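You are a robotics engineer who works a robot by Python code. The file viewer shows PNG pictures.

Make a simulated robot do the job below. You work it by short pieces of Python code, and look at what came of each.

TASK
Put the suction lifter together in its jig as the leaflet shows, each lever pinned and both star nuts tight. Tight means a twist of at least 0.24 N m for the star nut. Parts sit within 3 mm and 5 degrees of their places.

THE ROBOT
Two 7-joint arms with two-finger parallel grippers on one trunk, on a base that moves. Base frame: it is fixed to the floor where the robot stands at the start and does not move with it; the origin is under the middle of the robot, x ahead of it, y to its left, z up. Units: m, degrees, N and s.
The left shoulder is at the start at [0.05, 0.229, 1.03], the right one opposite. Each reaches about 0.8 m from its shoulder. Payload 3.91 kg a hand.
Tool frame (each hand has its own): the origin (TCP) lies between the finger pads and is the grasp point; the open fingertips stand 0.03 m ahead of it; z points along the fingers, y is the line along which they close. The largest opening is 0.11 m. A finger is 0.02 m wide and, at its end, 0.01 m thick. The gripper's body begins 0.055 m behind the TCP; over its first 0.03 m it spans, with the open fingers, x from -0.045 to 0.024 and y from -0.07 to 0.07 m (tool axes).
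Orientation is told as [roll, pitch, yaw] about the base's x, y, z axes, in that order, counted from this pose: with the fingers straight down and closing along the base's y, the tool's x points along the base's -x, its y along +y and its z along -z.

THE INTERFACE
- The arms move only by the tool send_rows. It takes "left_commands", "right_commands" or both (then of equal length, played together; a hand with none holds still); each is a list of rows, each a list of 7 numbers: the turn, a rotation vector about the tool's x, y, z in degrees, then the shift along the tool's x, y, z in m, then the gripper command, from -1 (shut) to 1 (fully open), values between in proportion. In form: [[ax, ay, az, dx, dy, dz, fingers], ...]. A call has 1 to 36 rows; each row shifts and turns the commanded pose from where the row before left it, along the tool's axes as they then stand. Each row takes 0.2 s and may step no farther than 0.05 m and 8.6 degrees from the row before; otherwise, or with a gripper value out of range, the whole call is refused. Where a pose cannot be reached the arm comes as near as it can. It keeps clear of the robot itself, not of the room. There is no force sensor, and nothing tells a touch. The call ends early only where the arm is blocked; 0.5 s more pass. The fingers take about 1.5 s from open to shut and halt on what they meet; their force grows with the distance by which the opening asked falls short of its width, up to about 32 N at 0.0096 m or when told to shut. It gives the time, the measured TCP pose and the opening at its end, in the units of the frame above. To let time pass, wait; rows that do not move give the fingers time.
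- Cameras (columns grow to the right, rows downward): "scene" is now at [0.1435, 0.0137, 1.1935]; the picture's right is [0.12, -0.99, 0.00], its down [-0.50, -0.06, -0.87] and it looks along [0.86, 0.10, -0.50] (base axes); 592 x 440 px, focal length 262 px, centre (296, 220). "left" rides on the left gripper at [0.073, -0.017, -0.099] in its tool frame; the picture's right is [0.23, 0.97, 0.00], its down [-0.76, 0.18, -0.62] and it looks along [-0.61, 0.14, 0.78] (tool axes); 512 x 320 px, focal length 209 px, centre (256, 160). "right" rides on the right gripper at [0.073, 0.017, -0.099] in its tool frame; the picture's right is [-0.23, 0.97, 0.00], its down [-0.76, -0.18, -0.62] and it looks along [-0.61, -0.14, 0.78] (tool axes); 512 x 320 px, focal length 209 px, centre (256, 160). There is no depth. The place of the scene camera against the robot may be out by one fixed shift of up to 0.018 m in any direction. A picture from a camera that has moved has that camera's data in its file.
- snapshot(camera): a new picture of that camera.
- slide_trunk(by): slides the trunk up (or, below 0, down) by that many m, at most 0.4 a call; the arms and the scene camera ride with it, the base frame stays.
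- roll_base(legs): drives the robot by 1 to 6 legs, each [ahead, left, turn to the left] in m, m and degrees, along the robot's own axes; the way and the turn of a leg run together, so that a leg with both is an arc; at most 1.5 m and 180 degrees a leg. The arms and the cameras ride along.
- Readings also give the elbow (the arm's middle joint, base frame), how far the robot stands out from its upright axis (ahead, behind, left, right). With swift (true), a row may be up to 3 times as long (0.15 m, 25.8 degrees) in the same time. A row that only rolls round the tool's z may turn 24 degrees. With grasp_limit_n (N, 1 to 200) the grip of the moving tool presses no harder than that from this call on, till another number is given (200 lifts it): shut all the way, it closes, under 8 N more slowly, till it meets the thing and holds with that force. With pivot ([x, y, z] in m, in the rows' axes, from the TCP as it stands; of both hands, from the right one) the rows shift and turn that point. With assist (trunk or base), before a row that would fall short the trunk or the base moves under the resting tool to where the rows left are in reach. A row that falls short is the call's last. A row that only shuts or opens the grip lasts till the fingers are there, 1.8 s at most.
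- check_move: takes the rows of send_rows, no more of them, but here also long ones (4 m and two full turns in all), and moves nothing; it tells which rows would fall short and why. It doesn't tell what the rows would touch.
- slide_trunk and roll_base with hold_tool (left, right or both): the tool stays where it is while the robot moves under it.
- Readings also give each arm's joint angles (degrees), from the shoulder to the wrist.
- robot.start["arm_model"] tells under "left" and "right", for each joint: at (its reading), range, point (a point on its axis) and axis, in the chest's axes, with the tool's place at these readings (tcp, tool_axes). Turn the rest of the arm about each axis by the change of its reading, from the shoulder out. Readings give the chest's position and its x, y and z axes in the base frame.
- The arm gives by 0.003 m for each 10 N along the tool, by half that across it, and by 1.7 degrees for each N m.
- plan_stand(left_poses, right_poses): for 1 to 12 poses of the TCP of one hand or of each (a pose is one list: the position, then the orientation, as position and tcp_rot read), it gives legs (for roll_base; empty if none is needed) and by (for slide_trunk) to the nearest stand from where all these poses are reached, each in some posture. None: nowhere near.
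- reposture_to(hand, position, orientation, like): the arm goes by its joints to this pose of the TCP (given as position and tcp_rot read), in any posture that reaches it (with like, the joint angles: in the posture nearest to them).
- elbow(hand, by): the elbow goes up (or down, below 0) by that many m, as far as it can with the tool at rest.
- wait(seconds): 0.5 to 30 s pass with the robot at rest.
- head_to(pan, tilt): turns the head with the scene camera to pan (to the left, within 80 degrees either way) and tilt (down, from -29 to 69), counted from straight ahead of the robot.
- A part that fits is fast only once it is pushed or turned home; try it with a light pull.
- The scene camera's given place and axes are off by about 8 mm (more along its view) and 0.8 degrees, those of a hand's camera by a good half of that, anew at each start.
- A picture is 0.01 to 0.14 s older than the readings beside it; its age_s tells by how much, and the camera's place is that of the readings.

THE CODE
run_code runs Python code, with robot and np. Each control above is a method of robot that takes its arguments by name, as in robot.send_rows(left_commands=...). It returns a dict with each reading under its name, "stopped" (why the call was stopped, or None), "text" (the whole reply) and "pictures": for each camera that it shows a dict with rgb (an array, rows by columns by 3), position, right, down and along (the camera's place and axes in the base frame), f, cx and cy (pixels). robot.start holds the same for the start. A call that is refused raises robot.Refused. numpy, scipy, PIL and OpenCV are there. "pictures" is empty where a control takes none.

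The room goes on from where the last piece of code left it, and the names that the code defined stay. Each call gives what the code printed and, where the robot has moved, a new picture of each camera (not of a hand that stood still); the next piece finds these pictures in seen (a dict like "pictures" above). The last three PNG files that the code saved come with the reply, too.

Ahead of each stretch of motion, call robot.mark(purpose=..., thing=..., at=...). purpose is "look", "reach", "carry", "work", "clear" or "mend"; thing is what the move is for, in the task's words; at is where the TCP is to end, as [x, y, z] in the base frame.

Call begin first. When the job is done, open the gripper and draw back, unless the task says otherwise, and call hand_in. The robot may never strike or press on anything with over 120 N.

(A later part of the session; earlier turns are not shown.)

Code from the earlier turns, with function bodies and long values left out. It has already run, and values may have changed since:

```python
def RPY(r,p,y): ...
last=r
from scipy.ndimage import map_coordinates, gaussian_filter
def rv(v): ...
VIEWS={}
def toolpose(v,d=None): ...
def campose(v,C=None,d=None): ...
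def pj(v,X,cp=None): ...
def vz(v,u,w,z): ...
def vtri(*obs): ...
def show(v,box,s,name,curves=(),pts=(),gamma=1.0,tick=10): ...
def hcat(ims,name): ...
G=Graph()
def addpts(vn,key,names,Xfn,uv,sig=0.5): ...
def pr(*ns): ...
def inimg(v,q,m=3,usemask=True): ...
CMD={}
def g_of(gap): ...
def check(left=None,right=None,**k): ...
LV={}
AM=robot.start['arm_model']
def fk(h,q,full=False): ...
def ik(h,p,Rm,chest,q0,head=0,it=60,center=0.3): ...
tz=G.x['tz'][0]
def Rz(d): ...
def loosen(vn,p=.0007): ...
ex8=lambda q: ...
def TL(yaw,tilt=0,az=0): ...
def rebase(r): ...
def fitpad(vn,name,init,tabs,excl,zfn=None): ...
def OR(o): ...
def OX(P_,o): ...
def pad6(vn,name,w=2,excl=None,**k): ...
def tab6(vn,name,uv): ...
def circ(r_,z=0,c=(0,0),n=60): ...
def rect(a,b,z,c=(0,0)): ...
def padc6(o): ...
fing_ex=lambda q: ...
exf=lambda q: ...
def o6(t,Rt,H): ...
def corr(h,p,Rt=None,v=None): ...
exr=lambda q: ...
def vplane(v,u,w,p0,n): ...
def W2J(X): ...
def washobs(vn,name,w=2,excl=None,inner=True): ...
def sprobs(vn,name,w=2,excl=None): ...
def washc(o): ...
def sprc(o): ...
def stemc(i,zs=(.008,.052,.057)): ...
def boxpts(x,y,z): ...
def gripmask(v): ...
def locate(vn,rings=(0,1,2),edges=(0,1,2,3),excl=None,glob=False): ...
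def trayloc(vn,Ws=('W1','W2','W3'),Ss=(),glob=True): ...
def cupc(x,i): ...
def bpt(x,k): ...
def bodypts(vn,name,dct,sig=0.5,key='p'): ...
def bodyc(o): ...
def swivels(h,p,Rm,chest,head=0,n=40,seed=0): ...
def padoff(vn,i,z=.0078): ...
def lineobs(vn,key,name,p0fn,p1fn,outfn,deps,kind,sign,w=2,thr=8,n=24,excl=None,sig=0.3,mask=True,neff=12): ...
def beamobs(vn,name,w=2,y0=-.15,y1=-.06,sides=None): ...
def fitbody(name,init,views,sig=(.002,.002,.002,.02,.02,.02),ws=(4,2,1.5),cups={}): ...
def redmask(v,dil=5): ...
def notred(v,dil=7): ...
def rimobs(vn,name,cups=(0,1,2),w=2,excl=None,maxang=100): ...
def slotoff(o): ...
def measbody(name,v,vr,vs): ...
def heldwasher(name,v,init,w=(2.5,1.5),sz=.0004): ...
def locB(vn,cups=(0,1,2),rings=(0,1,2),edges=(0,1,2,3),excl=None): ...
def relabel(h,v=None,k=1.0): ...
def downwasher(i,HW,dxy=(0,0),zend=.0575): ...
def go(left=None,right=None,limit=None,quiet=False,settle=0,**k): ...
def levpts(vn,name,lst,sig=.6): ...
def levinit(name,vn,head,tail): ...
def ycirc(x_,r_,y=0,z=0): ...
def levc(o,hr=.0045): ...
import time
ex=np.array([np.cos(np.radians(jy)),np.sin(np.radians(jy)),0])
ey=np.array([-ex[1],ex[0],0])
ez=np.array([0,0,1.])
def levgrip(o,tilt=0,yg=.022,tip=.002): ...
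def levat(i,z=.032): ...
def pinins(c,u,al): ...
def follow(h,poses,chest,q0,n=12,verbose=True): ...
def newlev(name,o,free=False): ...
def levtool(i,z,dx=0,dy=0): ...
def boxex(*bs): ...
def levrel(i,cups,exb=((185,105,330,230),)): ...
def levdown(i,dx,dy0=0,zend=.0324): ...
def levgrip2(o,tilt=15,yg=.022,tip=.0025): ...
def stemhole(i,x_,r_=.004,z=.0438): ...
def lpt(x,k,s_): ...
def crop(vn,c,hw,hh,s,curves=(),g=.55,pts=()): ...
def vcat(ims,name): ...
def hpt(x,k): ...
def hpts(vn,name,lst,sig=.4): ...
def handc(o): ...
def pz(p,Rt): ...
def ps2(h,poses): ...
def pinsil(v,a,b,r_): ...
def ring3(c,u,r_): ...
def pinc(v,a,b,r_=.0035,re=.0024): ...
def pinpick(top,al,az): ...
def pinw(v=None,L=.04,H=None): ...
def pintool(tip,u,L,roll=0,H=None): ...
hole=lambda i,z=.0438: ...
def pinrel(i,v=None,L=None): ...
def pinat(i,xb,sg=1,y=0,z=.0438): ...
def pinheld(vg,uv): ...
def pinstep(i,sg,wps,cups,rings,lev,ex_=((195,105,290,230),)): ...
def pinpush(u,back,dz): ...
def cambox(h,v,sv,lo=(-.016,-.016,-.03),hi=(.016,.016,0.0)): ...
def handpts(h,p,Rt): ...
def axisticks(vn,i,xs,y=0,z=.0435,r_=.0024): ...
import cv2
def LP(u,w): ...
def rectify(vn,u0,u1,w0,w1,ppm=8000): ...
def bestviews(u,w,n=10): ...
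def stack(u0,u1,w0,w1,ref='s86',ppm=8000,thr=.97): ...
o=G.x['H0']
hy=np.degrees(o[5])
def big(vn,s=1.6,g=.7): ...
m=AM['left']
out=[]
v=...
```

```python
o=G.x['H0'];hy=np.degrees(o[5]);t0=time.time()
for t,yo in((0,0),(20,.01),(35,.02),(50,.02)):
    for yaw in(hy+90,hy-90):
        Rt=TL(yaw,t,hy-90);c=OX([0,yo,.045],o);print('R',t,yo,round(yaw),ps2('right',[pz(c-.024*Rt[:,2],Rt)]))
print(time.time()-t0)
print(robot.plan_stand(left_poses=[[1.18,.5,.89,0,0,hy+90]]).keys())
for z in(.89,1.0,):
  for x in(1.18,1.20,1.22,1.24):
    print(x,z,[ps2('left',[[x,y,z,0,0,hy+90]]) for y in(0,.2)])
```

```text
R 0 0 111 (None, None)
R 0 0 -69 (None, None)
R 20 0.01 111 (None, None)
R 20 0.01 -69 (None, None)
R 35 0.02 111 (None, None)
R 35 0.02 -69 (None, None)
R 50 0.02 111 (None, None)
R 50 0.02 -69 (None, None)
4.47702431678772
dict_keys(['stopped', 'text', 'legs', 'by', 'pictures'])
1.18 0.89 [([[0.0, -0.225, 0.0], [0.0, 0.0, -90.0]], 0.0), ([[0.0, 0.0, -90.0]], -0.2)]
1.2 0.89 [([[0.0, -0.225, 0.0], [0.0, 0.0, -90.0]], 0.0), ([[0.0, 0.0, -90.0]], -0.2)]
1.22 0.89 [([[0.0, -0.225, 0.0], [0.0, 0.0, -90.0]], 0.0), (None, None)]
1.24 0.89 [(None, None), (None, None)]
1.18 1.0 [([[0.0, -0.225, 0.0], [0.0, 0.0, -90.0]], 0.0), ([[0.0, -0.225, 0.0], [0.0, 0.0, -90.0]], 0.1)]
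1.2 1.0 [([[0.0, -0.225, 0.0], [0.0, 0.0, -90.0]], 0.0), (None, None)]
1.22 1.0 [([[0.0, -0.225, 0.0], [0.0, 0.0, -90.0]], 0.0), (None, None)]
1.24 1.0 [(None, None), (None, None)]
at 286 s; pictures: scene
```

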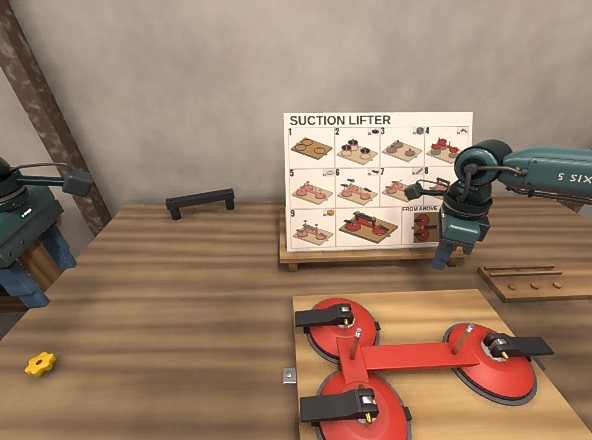

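```python
print([vz(VIEWS['l129'],*q,0).round(2) for q in((440,245),(512,215),(480,285))],[vz(VIEWS['l104'],*q,0).round(2) for q in((440,245),(512,215),(480,165))])
print([vz(VIEWS['r130'],*q,0).round(2) for q in((20,240),(45,235),(10,300))])
for nm,c in(('R',np.array([.7575,-.328,.835])),('L',np.array([.79,.635,.835]))):
    best=[]
    for k,v in VIEWS.items():
        t,Rc=campose(v);Y=(c-t)@Rc
        if Y[2]>0.05:
            q=pj(v,c)
            if inimg(v,q[None],15,k[0]!='s')[0]: best.append((round(Y[2]/v['f']*1000,2),k,q.round().tolist(),round(np.degrees(np.arccos((t-c)[2]/np.linalg.norm(t-c))))))
    print(nm,sorted(best)[:9])
cR=np.array([.7575,-.328,.83]);cL=np.array([.79,.635,.83])
hcat([crop(k,cR,26,26,10,g=1) for k in('r92','r128','r114')],'a.png')
hcat([crop(k,cL,26,26,10,g=1) for k in('l129','l54','s137')],'b.png')
```

```text
[array([-1.58,  1.58,  0.  ]), array([-1.72,  1.01,  0.  ]), array([-2.89,  2.06,  0.  ])] [array([-1.7 ,  1.41,  0.  ]), array([-1.83,  0.83,  0.  ]), array([-1.04,  0.57,  0.  ])]
[array([-2.35,  5.1 ,  0.  ]), array([-2.23,  4.43,  0.  ]), array([-314.97,  435.02,    0.  ])]
R [(np.float64(0.96), 'r69', [23.0, 193.0], 64), (np.float64(1.04), 'r107', [31.0, 148.0], 67), (np.float64(1.07), 'r67', [46.0, 171.0], 59), (np.float64(1.08), 'r128', [433.0, 47.0], 41), (np.float64(1.26), 'r114', [121.0, 129.0], 59), (np.float64(1.26), 'r53', [361.0, 104.0], 35), (np.float64(1.26), 'r54', [361.0, 104.0], 35), (np.float64(1.26), 'r59', [361.0, 104.0], 35), (np.float64(1.26), 'r60', [361.0, 104.0], 35)]
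L [(np.float64(1.47), 'l129', [254.0, 130.0], 30), (np.float64(1.55), 'l54', [312.0, 121.0], 31), (np.float64(1.57), 's54', [17.0, 364.0], 49), (np.float64(1.57), 's55', [16.0, 364.0], 49), (np.float64(1.58), 's57', [18.0, 366.0], 48), (np.float64(1.58), 's58', [17.0, 366.0], 48), (np.float64(1.58), 's59', [18.0, 366.0], 48), (np.float64(1.58), 's60', [18.0, 366.0], 48), (np.float64(1.58), 's61', [18.0, 366.0], 48)]
at 286 s; pictures: a.png, b.png
```

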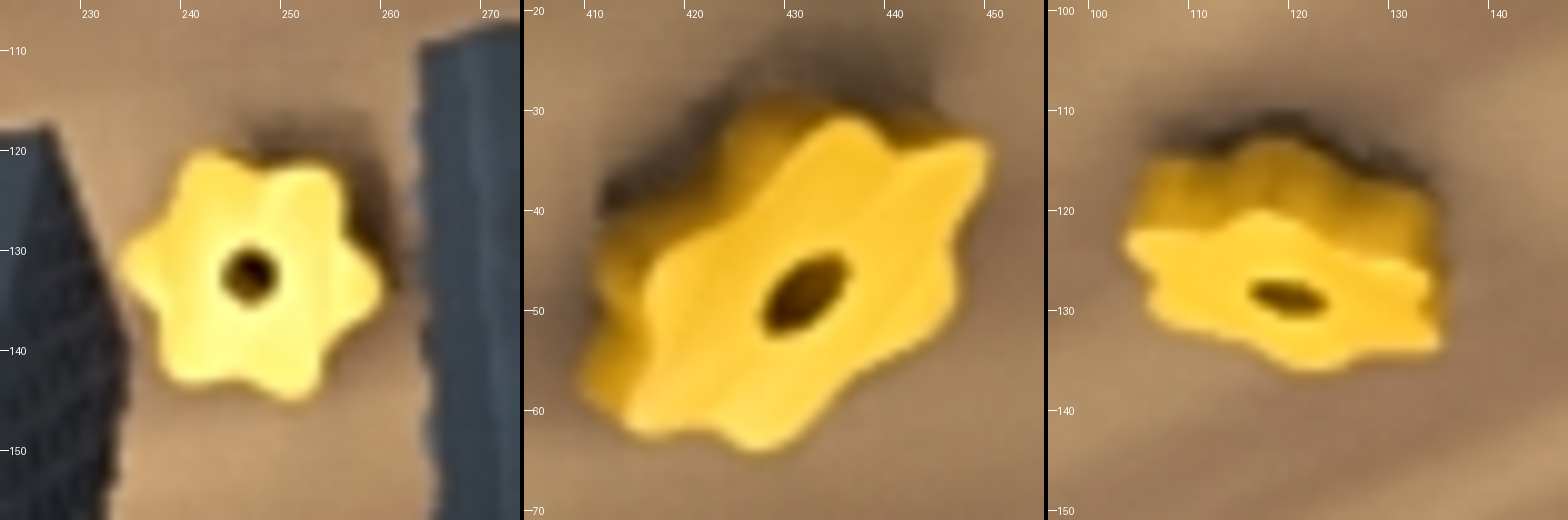

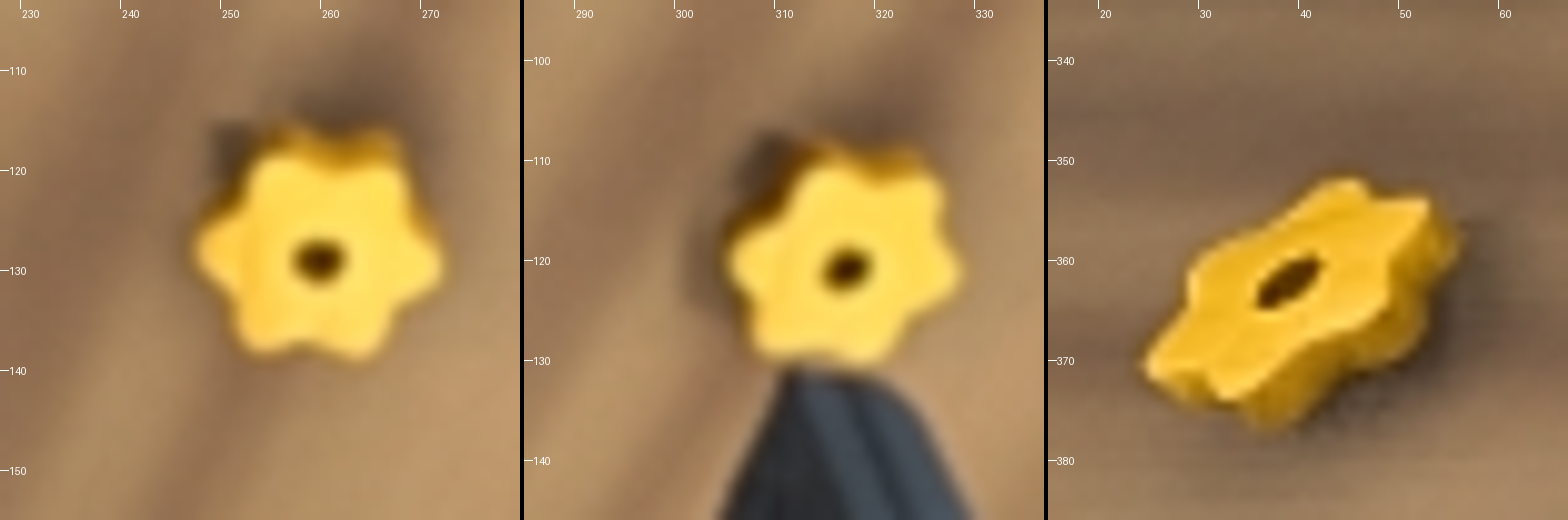

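```python
G.var('nutd',[.018,.0148,.015,.005],[.005]*4)  # tip radius, valley radius, top, underside of the star
def nutprof(z,n=121,A=None,x=None):
    d=(x or G.x)['nutd'];A=np.linspace(0,2*np.pi,n) if A is None else A;r_=(d[0]+d[1])/2+(d[0]-d[1])/2*np.cos(6*A)
    return np.stack([r_*np.cos(A),r_*np.sin(A),A*0+z],1)
def nutc(o): 
    d=G.x['nutd'];return [(OX(nutprof(d[2]),o),0),(OX(circ(.004,d[2]),o),2),(OX(nutprof(d[3]),o),4)]
def nutinit(name,vn,hole_px,tip_px):
    a=vz(VIEWS[vn],*hole_px,tz+.015);b=vz(VIEWS[vn],*tip_px,tz+.015)
    G.var(name,[a[0],a[1],tz,0,0,np.arctan2(*(b-a)[1::-1])],[.01,.01,.0003,.002,.002,.5])
def nutpts(vn,name,hole_px,tips,sig=.5):
    v=VIEWS[vn];o=G.x[name];A=np.arange(6)*np.pi/3;q=pj(v,OX(nutprof(G.x['nutd'][2],A=A),o))
    if hole_px is not None: q=q+hole_px-pj(v,OX([0,0,G.x['nutd'][2]],o))
    As=np.array([A[np.argmin(np.linalg.norm(q-t_,axis=1))] for t_ in tips])
    fn=lambda x:OX(np.vstack(([[[0,0,x['nutd'][2]]]] if hole_px is not None else [])+[nutprof(x['nutd'][2],A=As,x=x)]),x[name])
    addpts(vn,name+'p',[name,'nutd'],fn,([hole_px] if hole_px is not None else [])+list(tips),sig)
nutinit('NR','r92',(247,132.5),(260.2,133.8));nutinit('NL','l129',(259.8,129),(272.2,130))
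nutpts('r92','NR',(247,132.5),[(260.2,133.8),(254.6,122),(241.8,120),(233.8,131.6),(239,143.2),(252,145)])
nutpts('r128','NR',(432,48.6),[(437.3,30.8),(450.4,33.3),(414.2,62),(426,64)],.8)
nutpts('r114','NR',(120,128.8),[(103.6,122.8),(117,119.9),(135,134),(122.5,136.3)],.8)
nutpts('l129','NL',(259.8,129),[(272.2,130),(266.8,119.5),(254.5,118.6),(247.5,128.1),(252.8,138),(265,138.7)])
nutpts('l54','NL',(317.3,121),[(328.8,121.4),(326,111.6),(314.3,110.7),(305.5,120.4),(309,129.6)],.6)
nutpts('s137','NL',(39,362.2),[(45.3,351.8),(53,353.9),(24.6,370.7),(32.3,374)],.7)
G.solve(free=['NR','NL','nutd','v_r92','v_l129']);G.report('NR');G.report('NL');pr('NR','NL','nutd');print(np.degrees([G.x['NR'][5],G.x['NL'][5]]))
hcat([crop(k,cR,26,26,10,nutc(G.x['NR']),g=1) for k in('r107','r128','r114')],'a.png')
```

```text
('r92', 'NRp') 14 rms 0.59 med -0.02
('r128', 'NRp') 10 rms 1.49 med 0.42
('r114', 'NRp') 10 rms 0.53 med 0.04
('l129', 'NLp') 14 rms 0.43 med -0.01
('l54', 'NLp') 12 rms 0.66 med -0.13
('s137', 'NLp') 10 rms 0.94 med -0.00
NR [ 0.7561 -0.3276  0.8196  0.0001 -0.0001 -1.882 ] +- [0.0002 0.0003 0.0003 0.002  0.002  0.0131]
NL [ 0.7835  0.6302  0.8196  0.0001  0.     -2.8277] +- [0.0003 0.0003 0.0003 0.002  0.002  0.0135]
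nutd [0.0182 0.0148 0.0162 0.005 ] +- [0.0001 0.005  0.0004 0.005 ]
[-107.8288 -162.0129]
at 286 s; pictures: a.png
```

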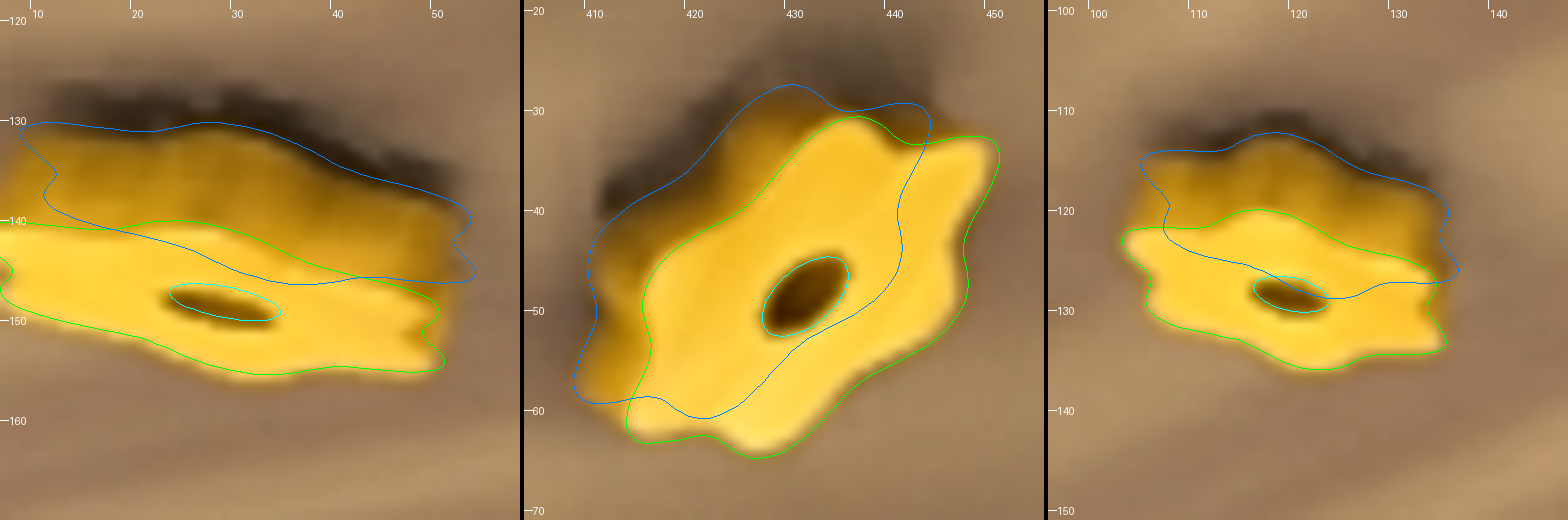

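```python
def arcleg(x,y,hd):
    bx,by,bh=last['robot x, y, heading'];d=Rz(-bh)@np.array([x-bx,y-by,0]);th=np.radians(hd-bh)
    if abs(th)<1e-3: return [float(d[0]),float(d[1]),0.]
    V=np.array([[np.sin(th),-(1-np.cos(th))],[1-np.cos(th),np.sin(th)]])/th;a=np.linalg.solve(V,d[:2]);return [float(a[0]),float(a[1]),float(hd-bh)]
Rw_=[(np.array([.90,-.13,.975]),RPY(0,0,-95),None),(np.array([.764,-.262,1.0]),RPY(0,0,-47.8),g_of(.052))]
Lw=[(np.array([.66,.735,1.0]),TL(148,10,-32),g_of(.055))]
check(left=Lw,right=Rw_)
o=G.x['H0'];hy=np.degrees(o[5]);RH=TL(hy+90,25,hy-90);pH=OX([0,0,.040],o)-.031*RH[:,2]
robot.mark(purpose='reach',thing='handle',at=pH.tolist())
go(left=Lw,right=Rw_,quiet=True)
leg=arcleg(.33,.55,-87.2);print(leg)
r=robot.roll_base(legs=[leg]);print(r['stopped']);rebase(r)
```

```text
11 rows: every row is in reach
[-0.3329555826470602, 0.1919185637279499, -87.10000000000001]
None
left pos [0.8611 0.3484 1.0006] rpy [ 0.2 10.2 60.7] gap 0.0555 | off cmd mm [0. 0. 0.] deg [0. 0. 0.] 
   joints [101.7, 119.1, -81.5, 117.6, -80.5, 100.8, -32.0] elbow [0.8384, 0.6598, 1.0887]
right pos [-0.1303  0.1971  0.9991] rpy [   0.     0.1 -135. ] gap 0.0519 | off cmd mm [0. 0. 0.] deg [0. 0. 0.] 
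   joints [122.7, 94.3, -106.1, 109.3, -86.6, 106.3, -116.3] elbow [-0.2054, 0.4752, 1.1077]
t 293.5 stopped None chest [0.3316, 0.5532, 1.1114] views ['s139', 'l139', 'r139']
[0.332, 0.5538, -87.0]
at 294 s; pictures: scene, right, left
```

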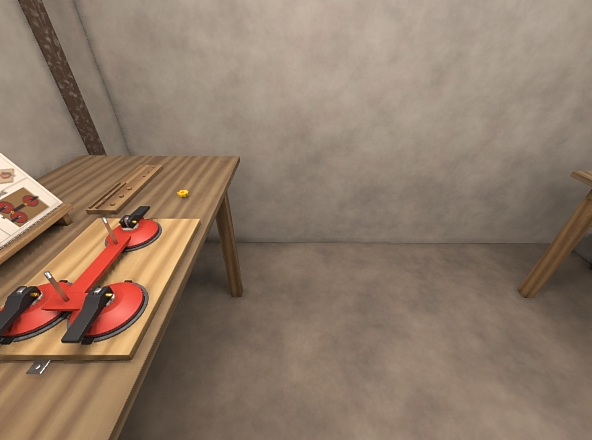

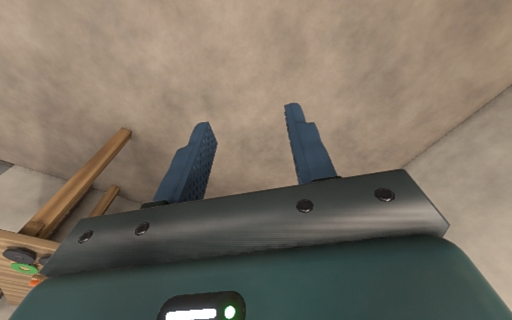

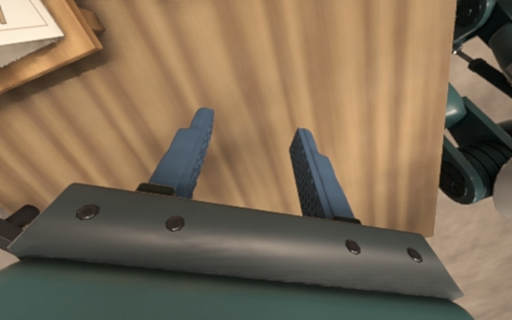

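```python
print(ps2('left',[pz(pH,RH)]))
for x in(1.16,1.18,1.20): print(x,ps2('left',[[x,.5,.89,0,0,hy+90]]))
# emulate the 7.5 cm step by shifting the target
for d in(.065,.075):
  for lam in(25,30):
    R_=TL(hy+90,lam,hy-90);p_=OX([0,0,.040],o)-.031*R_[:,2]-d*ex
    check(left=[(p_+[-.05,0,.09],R_,None),(p_+[0,0,.05],R_,None),(p_,R_,None)])
    print(d,lam,ik('left',p_,R_,np.array(last['chest position']),last['left_joint angles'],-87)[0].round())
```

```text
(None, None)
1.16 ([[0.225, 0.075, 0.0]], 0.0)
1.18 ([[0.225, 0.075, 0.0]], 0.0)
1.2 (None, None)
13 rows: every row is in reach
0.065 25 [ 101.  112. -104.   37.  -68.   72.  -61.]
13 rows: every row is in reach
0.065 30 [ 105.  115. -103.   39.  -68.   70.  -63.]
12 rows: every row is in reach
0.075 25 [  97.  115. -103.   43.  -66.   69.  -59.]
12 rows: every row is in reach
0.075 30 [ 102.  118. -103.   45.  -66.   68.  -60.]
at 294 s; pictures: scene
```

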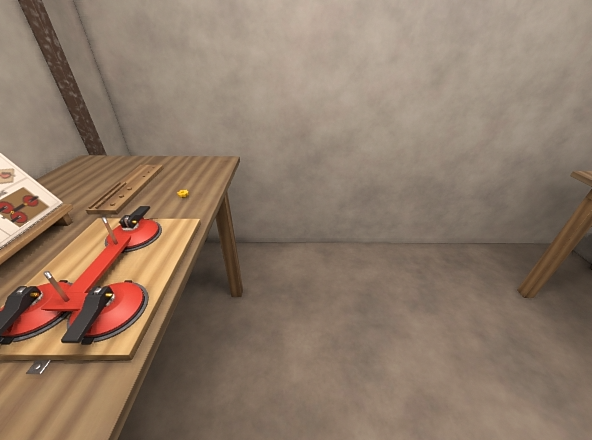

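```python
A=show('l139',(420,0,512,240),4.2,None,gamma=.5,tick=20)
B=show('l104',(350,0,512,80),5,None,gamma=.5,tick=20)
C=show('l59',(330,0,512,240),3.2,None,gamma=.5,tick=20)
hcat([A,B,C],'a.png')
print([(k,campose(VIEWS[k])[0].round(3)) for k in('l139','l104','l59','l95','l100')])
hcat([show('s0',(60,230,200,420),5,None,gamma=.6,tick=20),show('l0',(300,40,512,180),4.5,None,gamma=.6,tick=20)],'b.png')
```

```text
[('l139', array([0.848, 0.293, 1.107])), ('l104', array([0.727, 0.323, 1.103])), ('l59', array([ 0.798, -0.012,  1.03 ])), ('l95', array([0.725, 0.081, 1.024])), ('l100', array([ 0.804, -0.153,  1.041]))]
at 294 s; pictures: a.png, b.png
```

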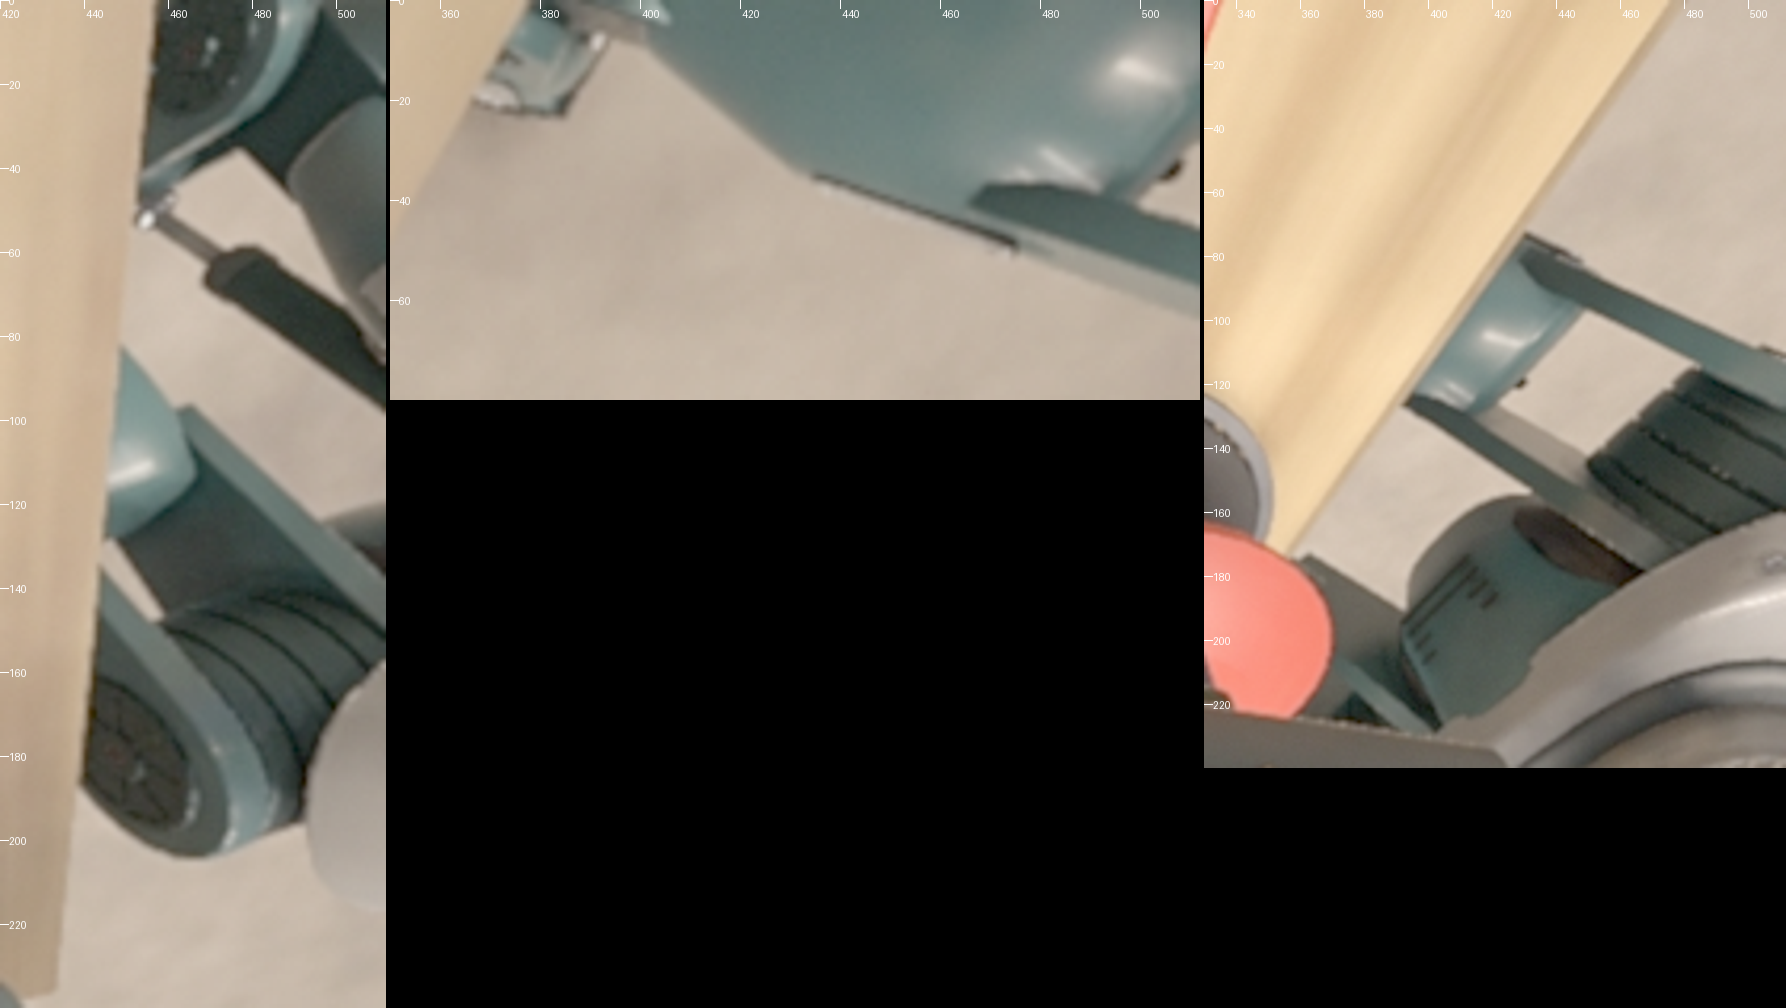

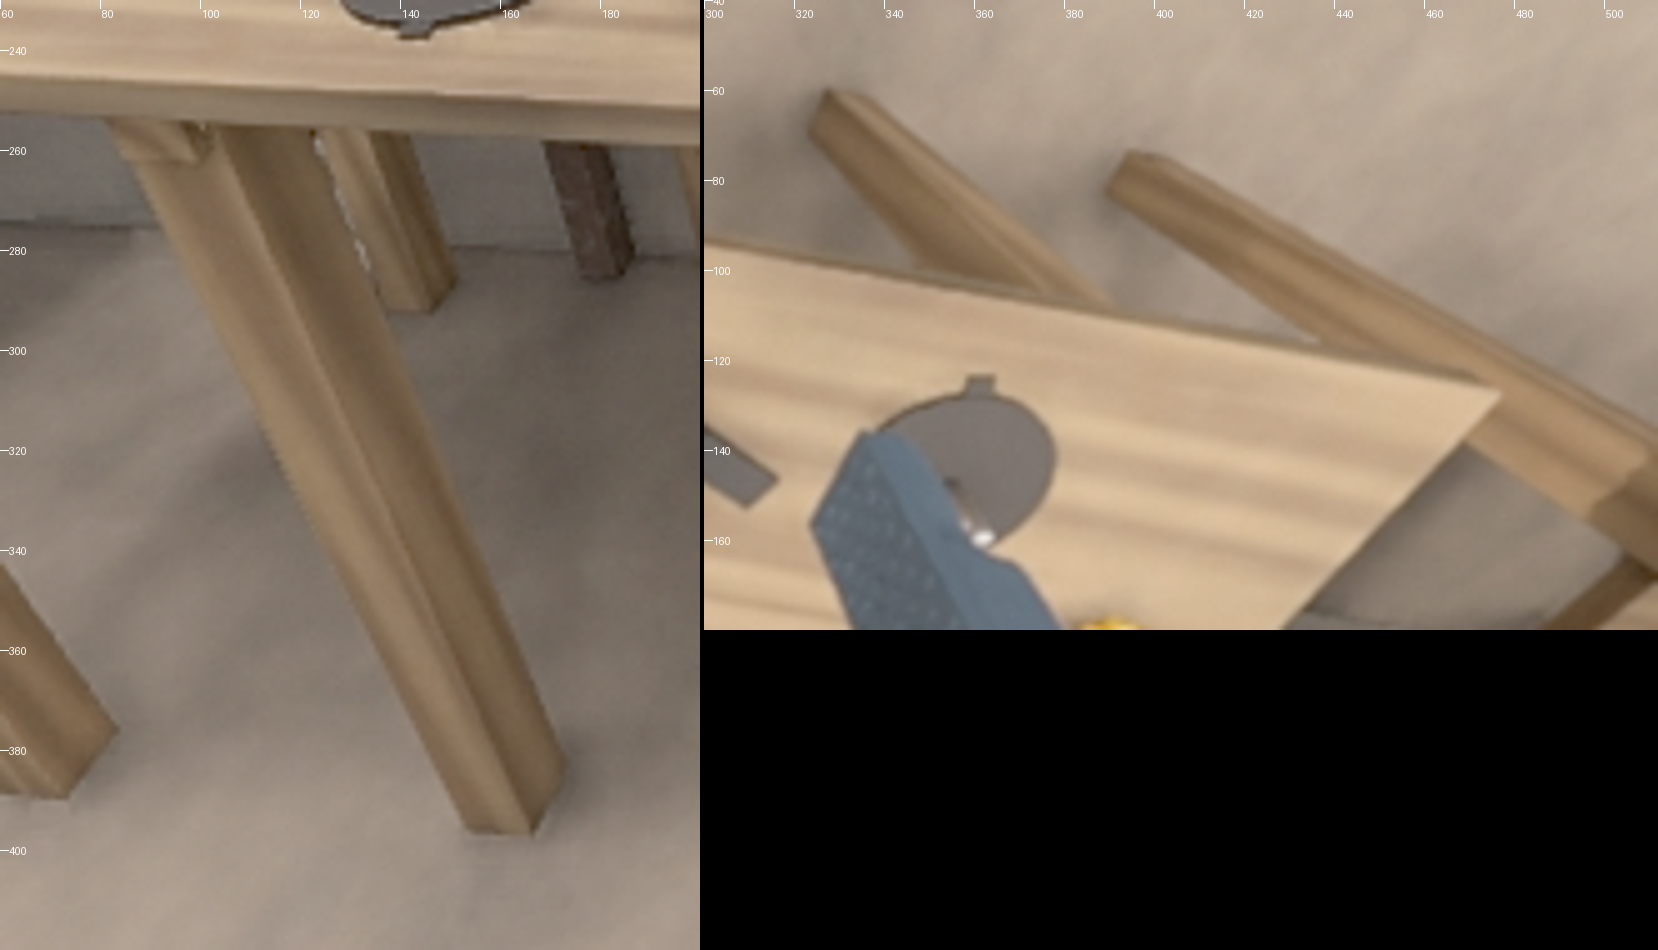

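```python
b=np.array([.3107,.0508,0])
for z in(0.02,.1,.2,.3):
    print(z,'l104',[(vz(VIEWS['l104'],*q,z)-b).round(3)[:2] for q in((385,23),(368,21),(392,8))],'l95',[(vz(VIEWS['l95'],*q,z)-b).round(3)[:2] for q in((374,54),(366,70))])
ims=[]
for k in('l104','l95','l96','l97','l94','l92'):
    v=VIEWS[k];q=pj(v,b+[-.25,0,.15]);print(k,q)
ims=[show('l95',(340,30,400,110),8,None,gamma=.5),show('l97',(350,40,410,120),8,None,gamma=.5),show('l104',(350,0,420,50),8,None,gamma=.5)]
hcat(ims,'a.png')
print(last['stands out'])
```

```text
0.02 l104 [array([-0.137,  0.145]), array([-0.064,  0.167]), array([-0.125,  0.092])] l95 [array([-0.134,  0.088]), array([-0.139,  0.155])]
0.1 l104 [array([-0.096,  0.154]), array([-0.029,  0.175]), array([-0.085,  0.106])] l95 [array([-0.09 ,  0.083]), array([-0.095,  0.146])]
0.2 l104 [array([-0.045,  0.166]), array([0.016, 0.185]), array([-0.035,  0.122])] l95 [array([-0.036,  0.078]), array([-0.04 ,  0.133])]
0.3 l104 [array([0.006, 0.177]), array([0.06 , 0.194]), array([0.015, 0.139])] l95 [array([0.019, 0.072]), array([0.015, 0.121])]
l104 [456.5782  -2.8628]
l95 [430.9124  46.0215]
l96 [436.1784  47.4123]
l97 [436.1426  47.5347]
l94 [ 538.3508 -197.5659]
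l92 [ 500.5407 -170.9331]
[0.389, 0.295, 0.588, 0.595]
at 294 s; pictures: a.png
```

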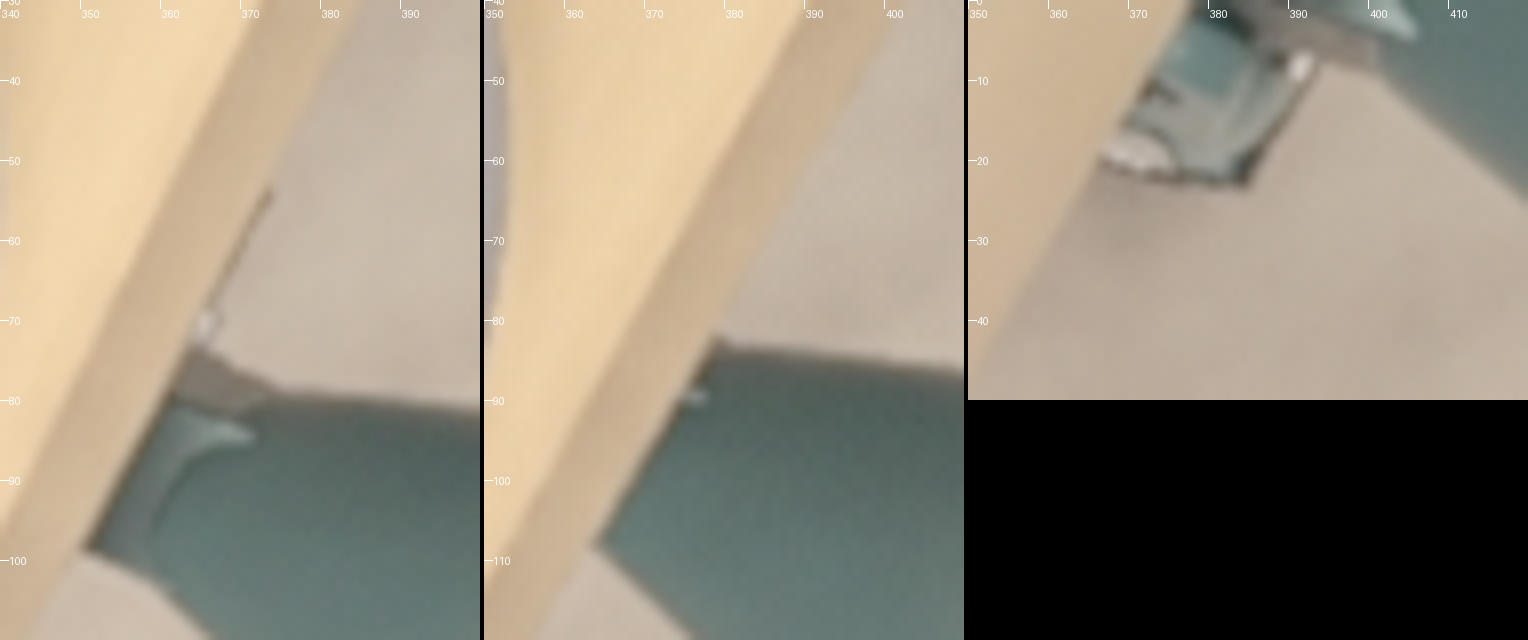

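```python
for nm,a_,b_ in(('plate top',(475,50),(414,143)),('plate low',(434,35),(390,132)),('knob',(506,34),(451,134.5)),('heel',(392.5,8),(366,70))):
    X,e=vtri(('l104',*a_),('l95',*b_));print(nm,(X-b).round(3),e)
# outer edge of the left knee plate seen from l95, for assumed heights
for z in(.45,.55,.65,.75): print(z,(vz(VIEWS['l95'],512,202,z)-b).round(3),(vz(VIEWS['l104'],512,63,z)-b).round(3))
bD=np.array([.332,.5538,0]);RD=Rz(-87)
for z in(.4,.5,.6,.7): print(z,'l139 knee centre',(RD.T@(vz(VIEWS['l139'],452,181,z)-bD)).round(3),'hip',(RD.T@(vz(VIEWS['l139'],468,8,z)-bD)).round(3))
print(vtri(('s0',166.5,397),('l0',327,60)),vtri(('s0',153.5,396),('l0',336,61)))
print([ (z,vplane(VIEWS['s0'],*q,[.648,.63,0],ex).round(3)) for z,q in(('bracket',(84,261)),('bracket2',(100,262)),('leg top in',(103,258)))])
```

```text
plate top [-0.005  0.186  0.637] [0.0122, 0.0106]
plate low [0.047 0.189 0.599] [0.0012, 0.001]
knob [-0.043  0.143  0.643] [0.0001, 0.0]
heel [-0.017  0.128  0.24 ] [0.0005, 0.0004]
0.45 [-0.786  0.393  0.45 ] [-0.33   0.128  0.45 ]
0.55 [-0.577  0.33   0.55 ] [-0.216  0.15   0.55 ]
0.65 [-0.368  0.267  0.65 ] [-0.102  0.172  0.65 ]
0.75 [-0.158  0.204  0.75 ] [0.012 0.194 0.75 ]
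0.4 l139 knee centre [-0.48  -0.145  0.4  ] hip [ 0.164 -0.129  0.4  ]
0.5 l139 knee centre [-0.372 -0.054  0.5  ] hip [ 0.181 -0.04   0.5  ]
0.6 l139 knee centre [-0.263  0.037  0.6  ] hip [0.199 0.05  0.6  ]
0.7 l139 knee centre [-0.155  0.129  0.7  ] hip [0.216 0.139 0.7  ]
(array([ 0.6512,  0.6123, -0.0042]), [0.0001, 0.0001]) (array([0.6417, 0.658 , 0.0124]), [0.0013, 0.0012])
[('bracket', array([0.646, 0.672, 0.717])), ('bracket2', array([0.648, 0.625, 0.716])), ('leg top in', array([0.649, 0.611, 0.731]))]
at 294 s; pictures: none, as the robot has not moved
```

```python
r=robot.roll_base(legs=[[0,.062,0]]);print(r['stopped'],r['text'][:200] if r['stopped'] else '');rebase(r)
RH=TL(hy+90,28,hy-90);pH=OX([0,0,.040],o)-.031*RH[:,2]
Lw=[(np.array([1.12,.47,.99]),TL(95,22,-80),None),(pH+[-.004,.01,.052],RH,None,.03)]
check(left=Lw+[(pH,RH,None)])
go(left=Lw,settle=1)
show(LV['left'],(130,0,400,230),4,'a.png',handc(G.x['H0']),gamma=.6)
```

```text
stopped in leg 1: the robot was blocked (the scanner: something stands in the base's way); the commanded pose is now the measured one t: 296.0
left_position: [0.8784, 0.3507, 1.0002]
left_tcp_rot: [0.2, 10.2, 60.7]
left_finger_gap: 0.0555
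left_joint angles: [101.7, 119.1, -81.5, 117.6, -80.5, 100.8, -32.0]
left_elbow: [0.8529, 0.661
left pos [0.8778 0.3494 0.9997] rpy [ 0.1 10.2 60.7] gap 0.0555 | off cmd mm [0. 0. 0.] deg [0. 0. 0.] 
   joints [101.7, 119.1, -81.5, 117.6, -80.5, 100.8, -32.0] elbow [0.8529, 0.6619, 1.0912]
right pos [-0.1129  0.1986  0.9994] rpy [   0.     0.1 -135. ] gap 0.0519 | off cmd mm [0. 0. 0.] deg [0. 0. 0.] 
   joints [122.7, 94.3, -106.1, 109.3, -86.5, 106.3, -116.3] elbow [-0.1872, 0.4745, 1.1043]
t 296.0 stopped stopped in leg 1: the robot was blocked (the scanner: something stands in the base's way); the commanded pose is now the measured one chest [0.3492, 0.5525, 1.1126] views ['s140', 'l140', 'r140']
[0.3434, 0.5564, -87.0]
15 rows: left hand would fall short: row 12, 13 (row 12: the arm is stretched; short by 0.022 m and 3.0 degrees; no clear posture reaches the last pose from here; it does with the base 0.0 m ahead and 0.1 to the left; it does with the tool turned by [10.0, -25.0, 14.0] degrees about the base axes; with assist the robot looks for a place from which the rows are in reach)
left pos [1.2147 0.514  0.9527] rpy [ -0.8  26.9 107.8] gap 0.0555 | off cmd mm [-22.9 -10.2  13.7] deg [ 1.27 -0.31 -3.07] 
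   joints [94.9, 97.6, -63.3, 6.5, -95.3, 85.9, -77.2] elbow [0.8894, 0.5544, 1.1198]
t 299.4 stopped None chest [0.3492, 0.5525, 1.1125] views ['s141', 'l141']
at 299 s; pictures: scene, right, left, a.png
```

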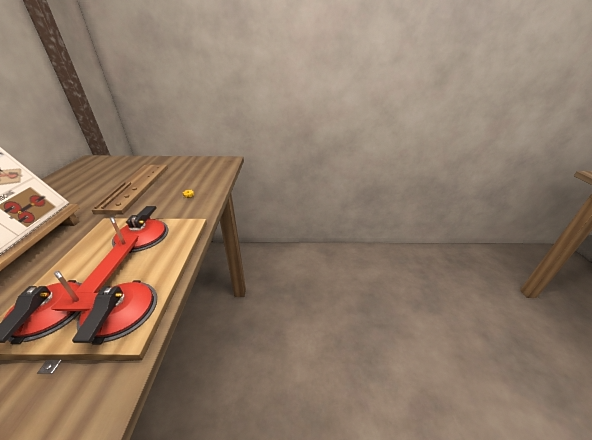

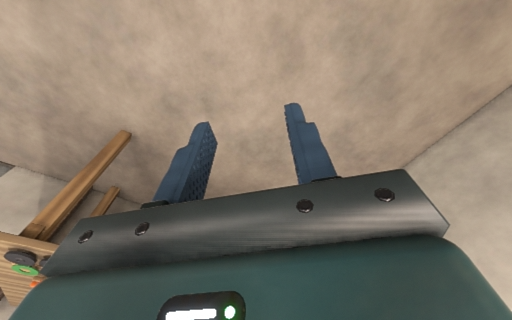

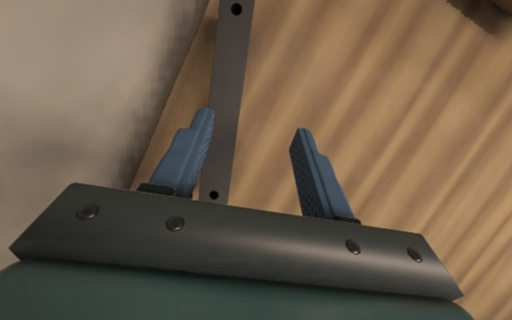

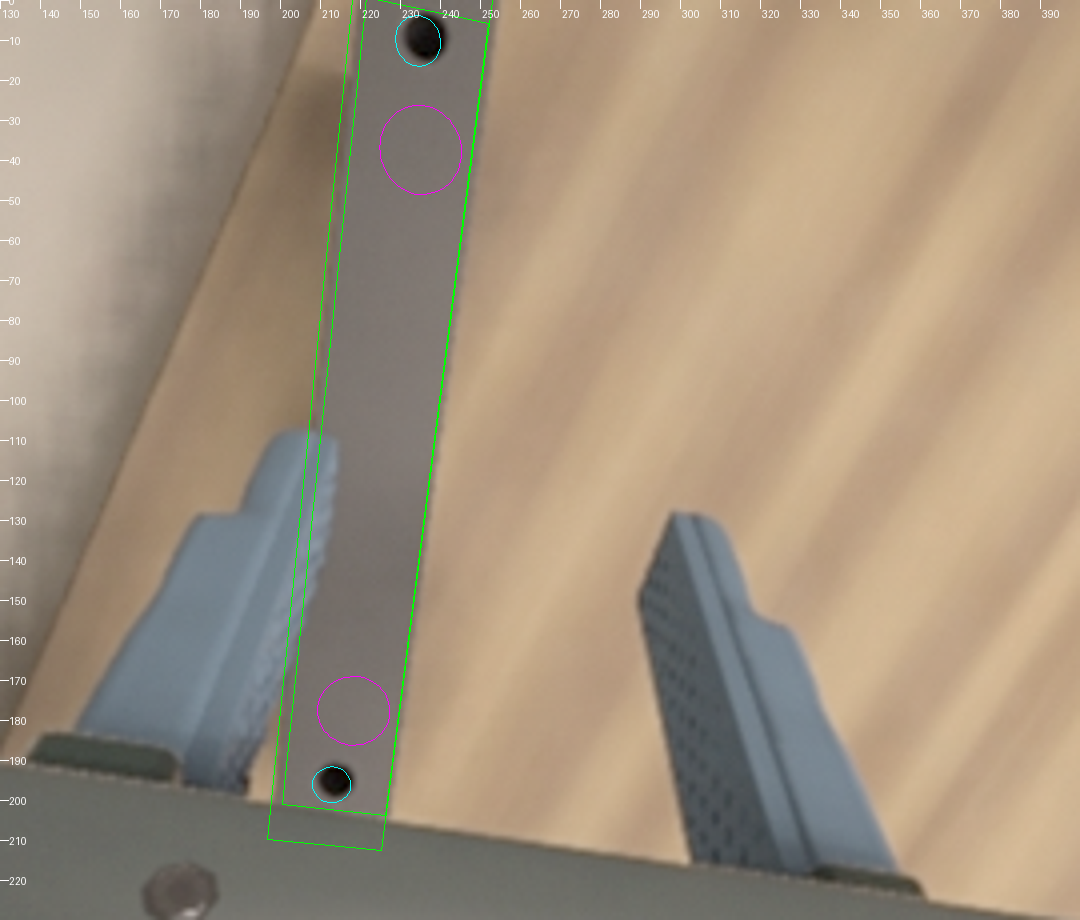

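```python
print(last['text'][:700])
print(robot.check_move(left_commands=[[0,0,0,0,0,0,0]])['text'])
print(robot.check_move(left_commands=[[0,0,0,0,.008,0,0]])['text'])
hpts('l141','H0',[(('hole',0,-1),(236.2,9.3)),(('hole',0,1),(214.0,194.8))],.3)
G.solve(free=['H0','hand','v_l141']);pr('H0','hand');o=G.x['H0'];hy=np.degrees(o[5]);print(hy)
def hgrip(o,lam=35,cross=0,yo=-.005,zt=.042):
    hy=np.degrees(o[5]);a=np.radians(hy)
    Rt=rv(np.radians(cross)*np.array([np.sin(a),-np.cos(a),0]))@TL(hy+90,lam,hy-90)
    return OX([0,yo,zt],o)-.031*Rt[:,2],Rt
for bx,by,bh in((.391,.434,-72),(.397,.425,-78),(.385,.443,-66)):
    sh=np.array([bx,by,1.112])+Rz(bh)@[.05,.229,0]
    print(bh,'leg',np.hypot(.649-bx,.612-by).round(3),[np.linalg.norm((lambda p,Rt:p-.19*Rt[:,2])(*hgrip(o,l,c))-sh).round(4) for l,c in((25,0),(35,0),(35,2),(30,3))])
print([vz(VIEWS['s0'],*q,0).round(2) for q in((230,287),(350,293),(150,280))])
```

```text
t: 299.4
left_position: [1.2143, 0.5144, 0.9527]
left_tcp_rot: [-0.9, 26.9, 107.7]
left_finger_gap: 0.0555
left_joint angles: [94.9, 97.6, -63.3, 6.5, -95.3, 85.9, -77.2]
left_elbow: [0.8894, 0.5544, 1.1198]
left hand out of reach, approached as far as the arm can: row 12 (row 12: the arm is stretched; short by 0.019 m and 2.0 degrees)
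right_position: [-0.1135, 0.1983, 1.0006]
right_tcp_rot: [0.0, 0.1, -135.0]
right_finger_gap: 0.0519
right_joint angles: [122.7, 94.3, -106.1, 109.3, -86.5, 106.3, -116.3]
right_elbow: [-0.1872, 0.4745, 1.1043]
left joints allow a turn about the tool's z of: [90.0, -250.0]
trunk travel left (down, up): [-0.332, 0.171]
robot x, y, heading: [0.3434, 0.5564, -87.
every row is in reach
every row is in reach
H0 [ 1.2462  0.5001  0.8197 -0.0001 -0.0001  0.369 ] +- [0.0004 0.0003 0.0003 0.0018 0.002  0.0025]
hand [0.0952 0.0136 0.0402 0.0607 0.011 ] +- [0.0003 0.0009 0.0009 0.0004 0.01  ]
21.144313229645796
-72 leg 0.313 [np.float64(0.6053), np.float64(0.6028), np.float64(0.5966), np.float64(0.5938)]
-78 leg 0.314 [np.float64(0.6062), np.float64(0.6056), np.float64(0.5994), np.float64(0.5956)]
-66 leg 0.313 [np.float64(0.6089), np.float64(0.6045), np.float64(0.5983), np.float64(0.5965)]
[array([1.3 , 0.56, 0.  ]), array([ 1.34, -0.19,  0.  ]), array([1.29, 1.09, 0.  ])]
at 299 s; pictures: scene
```

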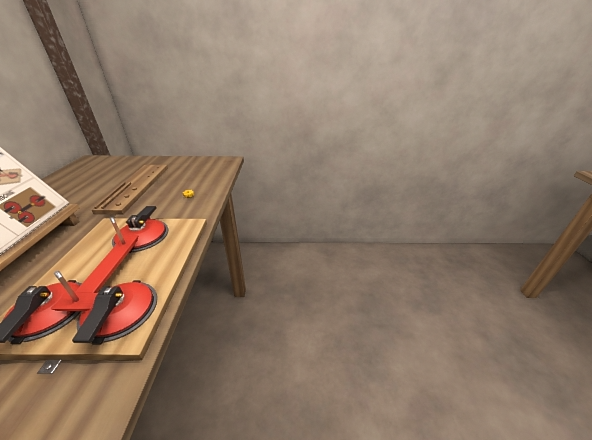

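```python
print([vz(VIEWS['l141'],*q,tz).round(3) for q in((207.5,2),(170,88),(131,184))])
def wallc(x0,zs=(0,)): return [(np.array([np.array([x0,.5,z])+s*ey for s in np.linspace(-1.2,1.0,30)]),k) for k,z in enumerate(zs)]
C=[(wallc(x)[0][0],k) for k,x in enumerate((1.30,1.35,1.40))]
vcat([show('s0',(100,260,480,310),4.5,None,C,gamma=.55,tick=20),show('s0b',(0,110,480,170),3.6,None,C,gamma=.55,tick=20)],'a.png')
# depth of the wall from its texture: warp one head picture onto another for several wall planes
def wallpatch(vn,x0,y0=.28,y1=.72,z0=.93,z1=1.3):
    Y_,Z_=np.meshgrid(np.linspace(y0,y1,220),np.linspace(z0,z1,180));X=np.array([x0,.5,0])+(Y_[...,None]-.5)*ey+Z_[...,None]*ez
    q=pj(VIEWS[vn],X).astype(np.float32)-.5;g=cv2.remap(VIEWS[vn]['rgb'].mean(2).astype(np.float32),q[...,0],q[...,1],cv2.INTER_LINEAR)
    return gaussian_filter(g,1.5)-gaussian_filter(g,14)
for a_,b_ in(('s137','s99'),('s137','s13'),('s54','s126')):
    xs=np.arange(1.26,1.50,.01);cc=[np.corrcoef(wallpatch(a_,x).ravel(),wallpatch(b_,x).ravel())[0,1] for x in xs];print(a_,b_,xs[np.argmax(cc)].round(3),np.round(cc,2))
```

```text
[array([1.317, 0.412, 0.82 ]), array([1.313, 0.509, 0.82 ]), array([1.305, 0.632, 0.82 ])]
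s137 s99 1.34 [0.29 0.3  0.31 0.32 0.34 0.35 0.35 0.36 0.36 0.36 0.35 0.34 0.32 0.3  0.28 0.26 0.24 0.22 0.2  0.19 0.17 0.16 0.15 0.13]
s137 s13 1.49 [0.02 0.04 0.06 0.06 0.07 0.07 0.07 0.07 0.06 0.06 0.05 0.05 0.05 0.05 0.05 0.05 0.06 0.07 0.1  0.11 0.12 0.13 0.14 0.16]
s54 s126 1.35 [0.32 0.32 0.32 0.33 0.34 0.35 0.34 0.35 0.36 0.36 0.36 0.35 0.34 0.33 0.32 0.31 0.3  0.29 0.27 0.26 0.25 0.24 0.23 0.22]
at 299 s; pictures: a.png
```

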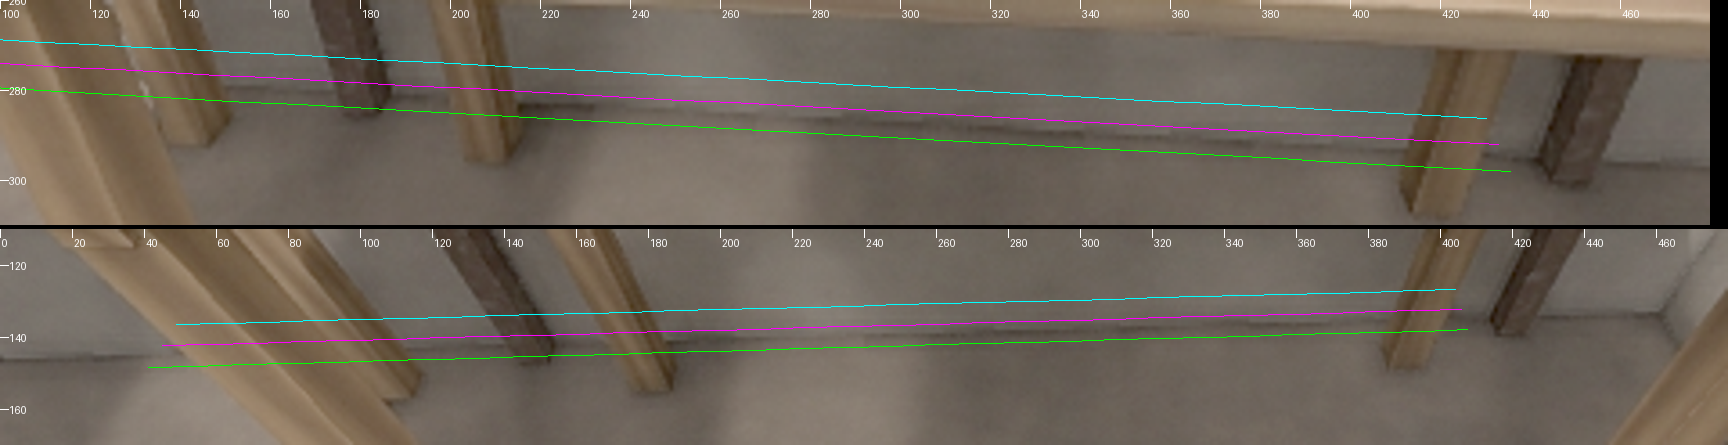

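```python
t,Rt=toolpose(LV['left']);CMD['left'][0]=t.copy();CMD['left'][1]=Rt.copy()
pH,RH=hgrip(o,35,2.5)
def twist(a,b):
    d=Rz(-a[2])@np.array([b[0]-a[0],b[1]-a[1],0]);th=np.radians(b[2]-a[2])
    if abs(th)<1e-3: return [float(d[0]),float(d[1]),0.]
    V=np.array([[np.sin(th),-(1-np.cos(th))],[1-np.cos(th),np.sin(th)]])/th;w=np.linalg.solve(V,d[:2]);return [float(w[0]),float(w[1]),float(b[2]-a[2])]
def basepose(): 
    c=last['chest position'];ax=last['chest axes'][0];return [c[0],c[1],float(np.degrees(np.arctan2(ax[1],ax[0])))]
def ride(p,Rt,a,b):
    """pose now that ends at (p,Rt) once the base has gone from a to b"""
    Q=Rz(a[2]-b[2]);return np.array([a[0],a[1],0])+Q@(np.array(p)-[b[0],b[1],0]),Q@Rt
b0=basepose();b1=[.352,.485,-80];b2=[.391,.434,-72];print(b0)
pp,Rp=ride(pH+[-.06,-.005,.075],RH,b0,b2);print(pp)
robot.mark(purpose='mend',thing='handle',at=(pH+[-.06,-.005,.075]).tolist())
go(left=[(pp,Rp,None)],quiet=True)
r=robot.roll_base(legs=[twist(b0,b1),twist(b1,b2)]);print(r['stopped']);rebase(r);print(basepose())
check(left=[(pH+[-.012,0,.045],RH,None,.03),(pH,RH,None,.015)])
```

```text
[0.3492, 0.5525, -87.1281523484768]
[1.1303 0.4165 0.962 ]
None
left pos [1.1807 0.5085 0.9632] rpy [ -3.1  34.9 109.3] gap 0.0555 | off cmd mm [0. 0. 0.] deg [0. 0. 0.] 
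   joints [126.7, 120.6, -90.7, 66.5, -93.4, 87.3, -53.2] elbow [0.8559, 0.6512, 1.0251]
right pos [ 0.0379 -0.029   1.0002] rpy [  -0.     0.1 -119.8] gap 0.0519 | off cmd mm [0. 0. 0.] deg [0. 0. 0.] 
   joints [122.8, 94.2, -106.0, 109.2, -86.5, 106.5, -116.3] elbow [-0.1045, 0.2215, 1.1052]
t 302.8 stopped None chest [0.3919, 0.435, 1.1109] views ['s143', 'l143', 'r143']
[0.3866, 0.4343, -71.8]
[0.3919, 0.435, -71.89299042528287]
7 rows: every row is in reach
at 303 s; pictures: scene, right, left
```

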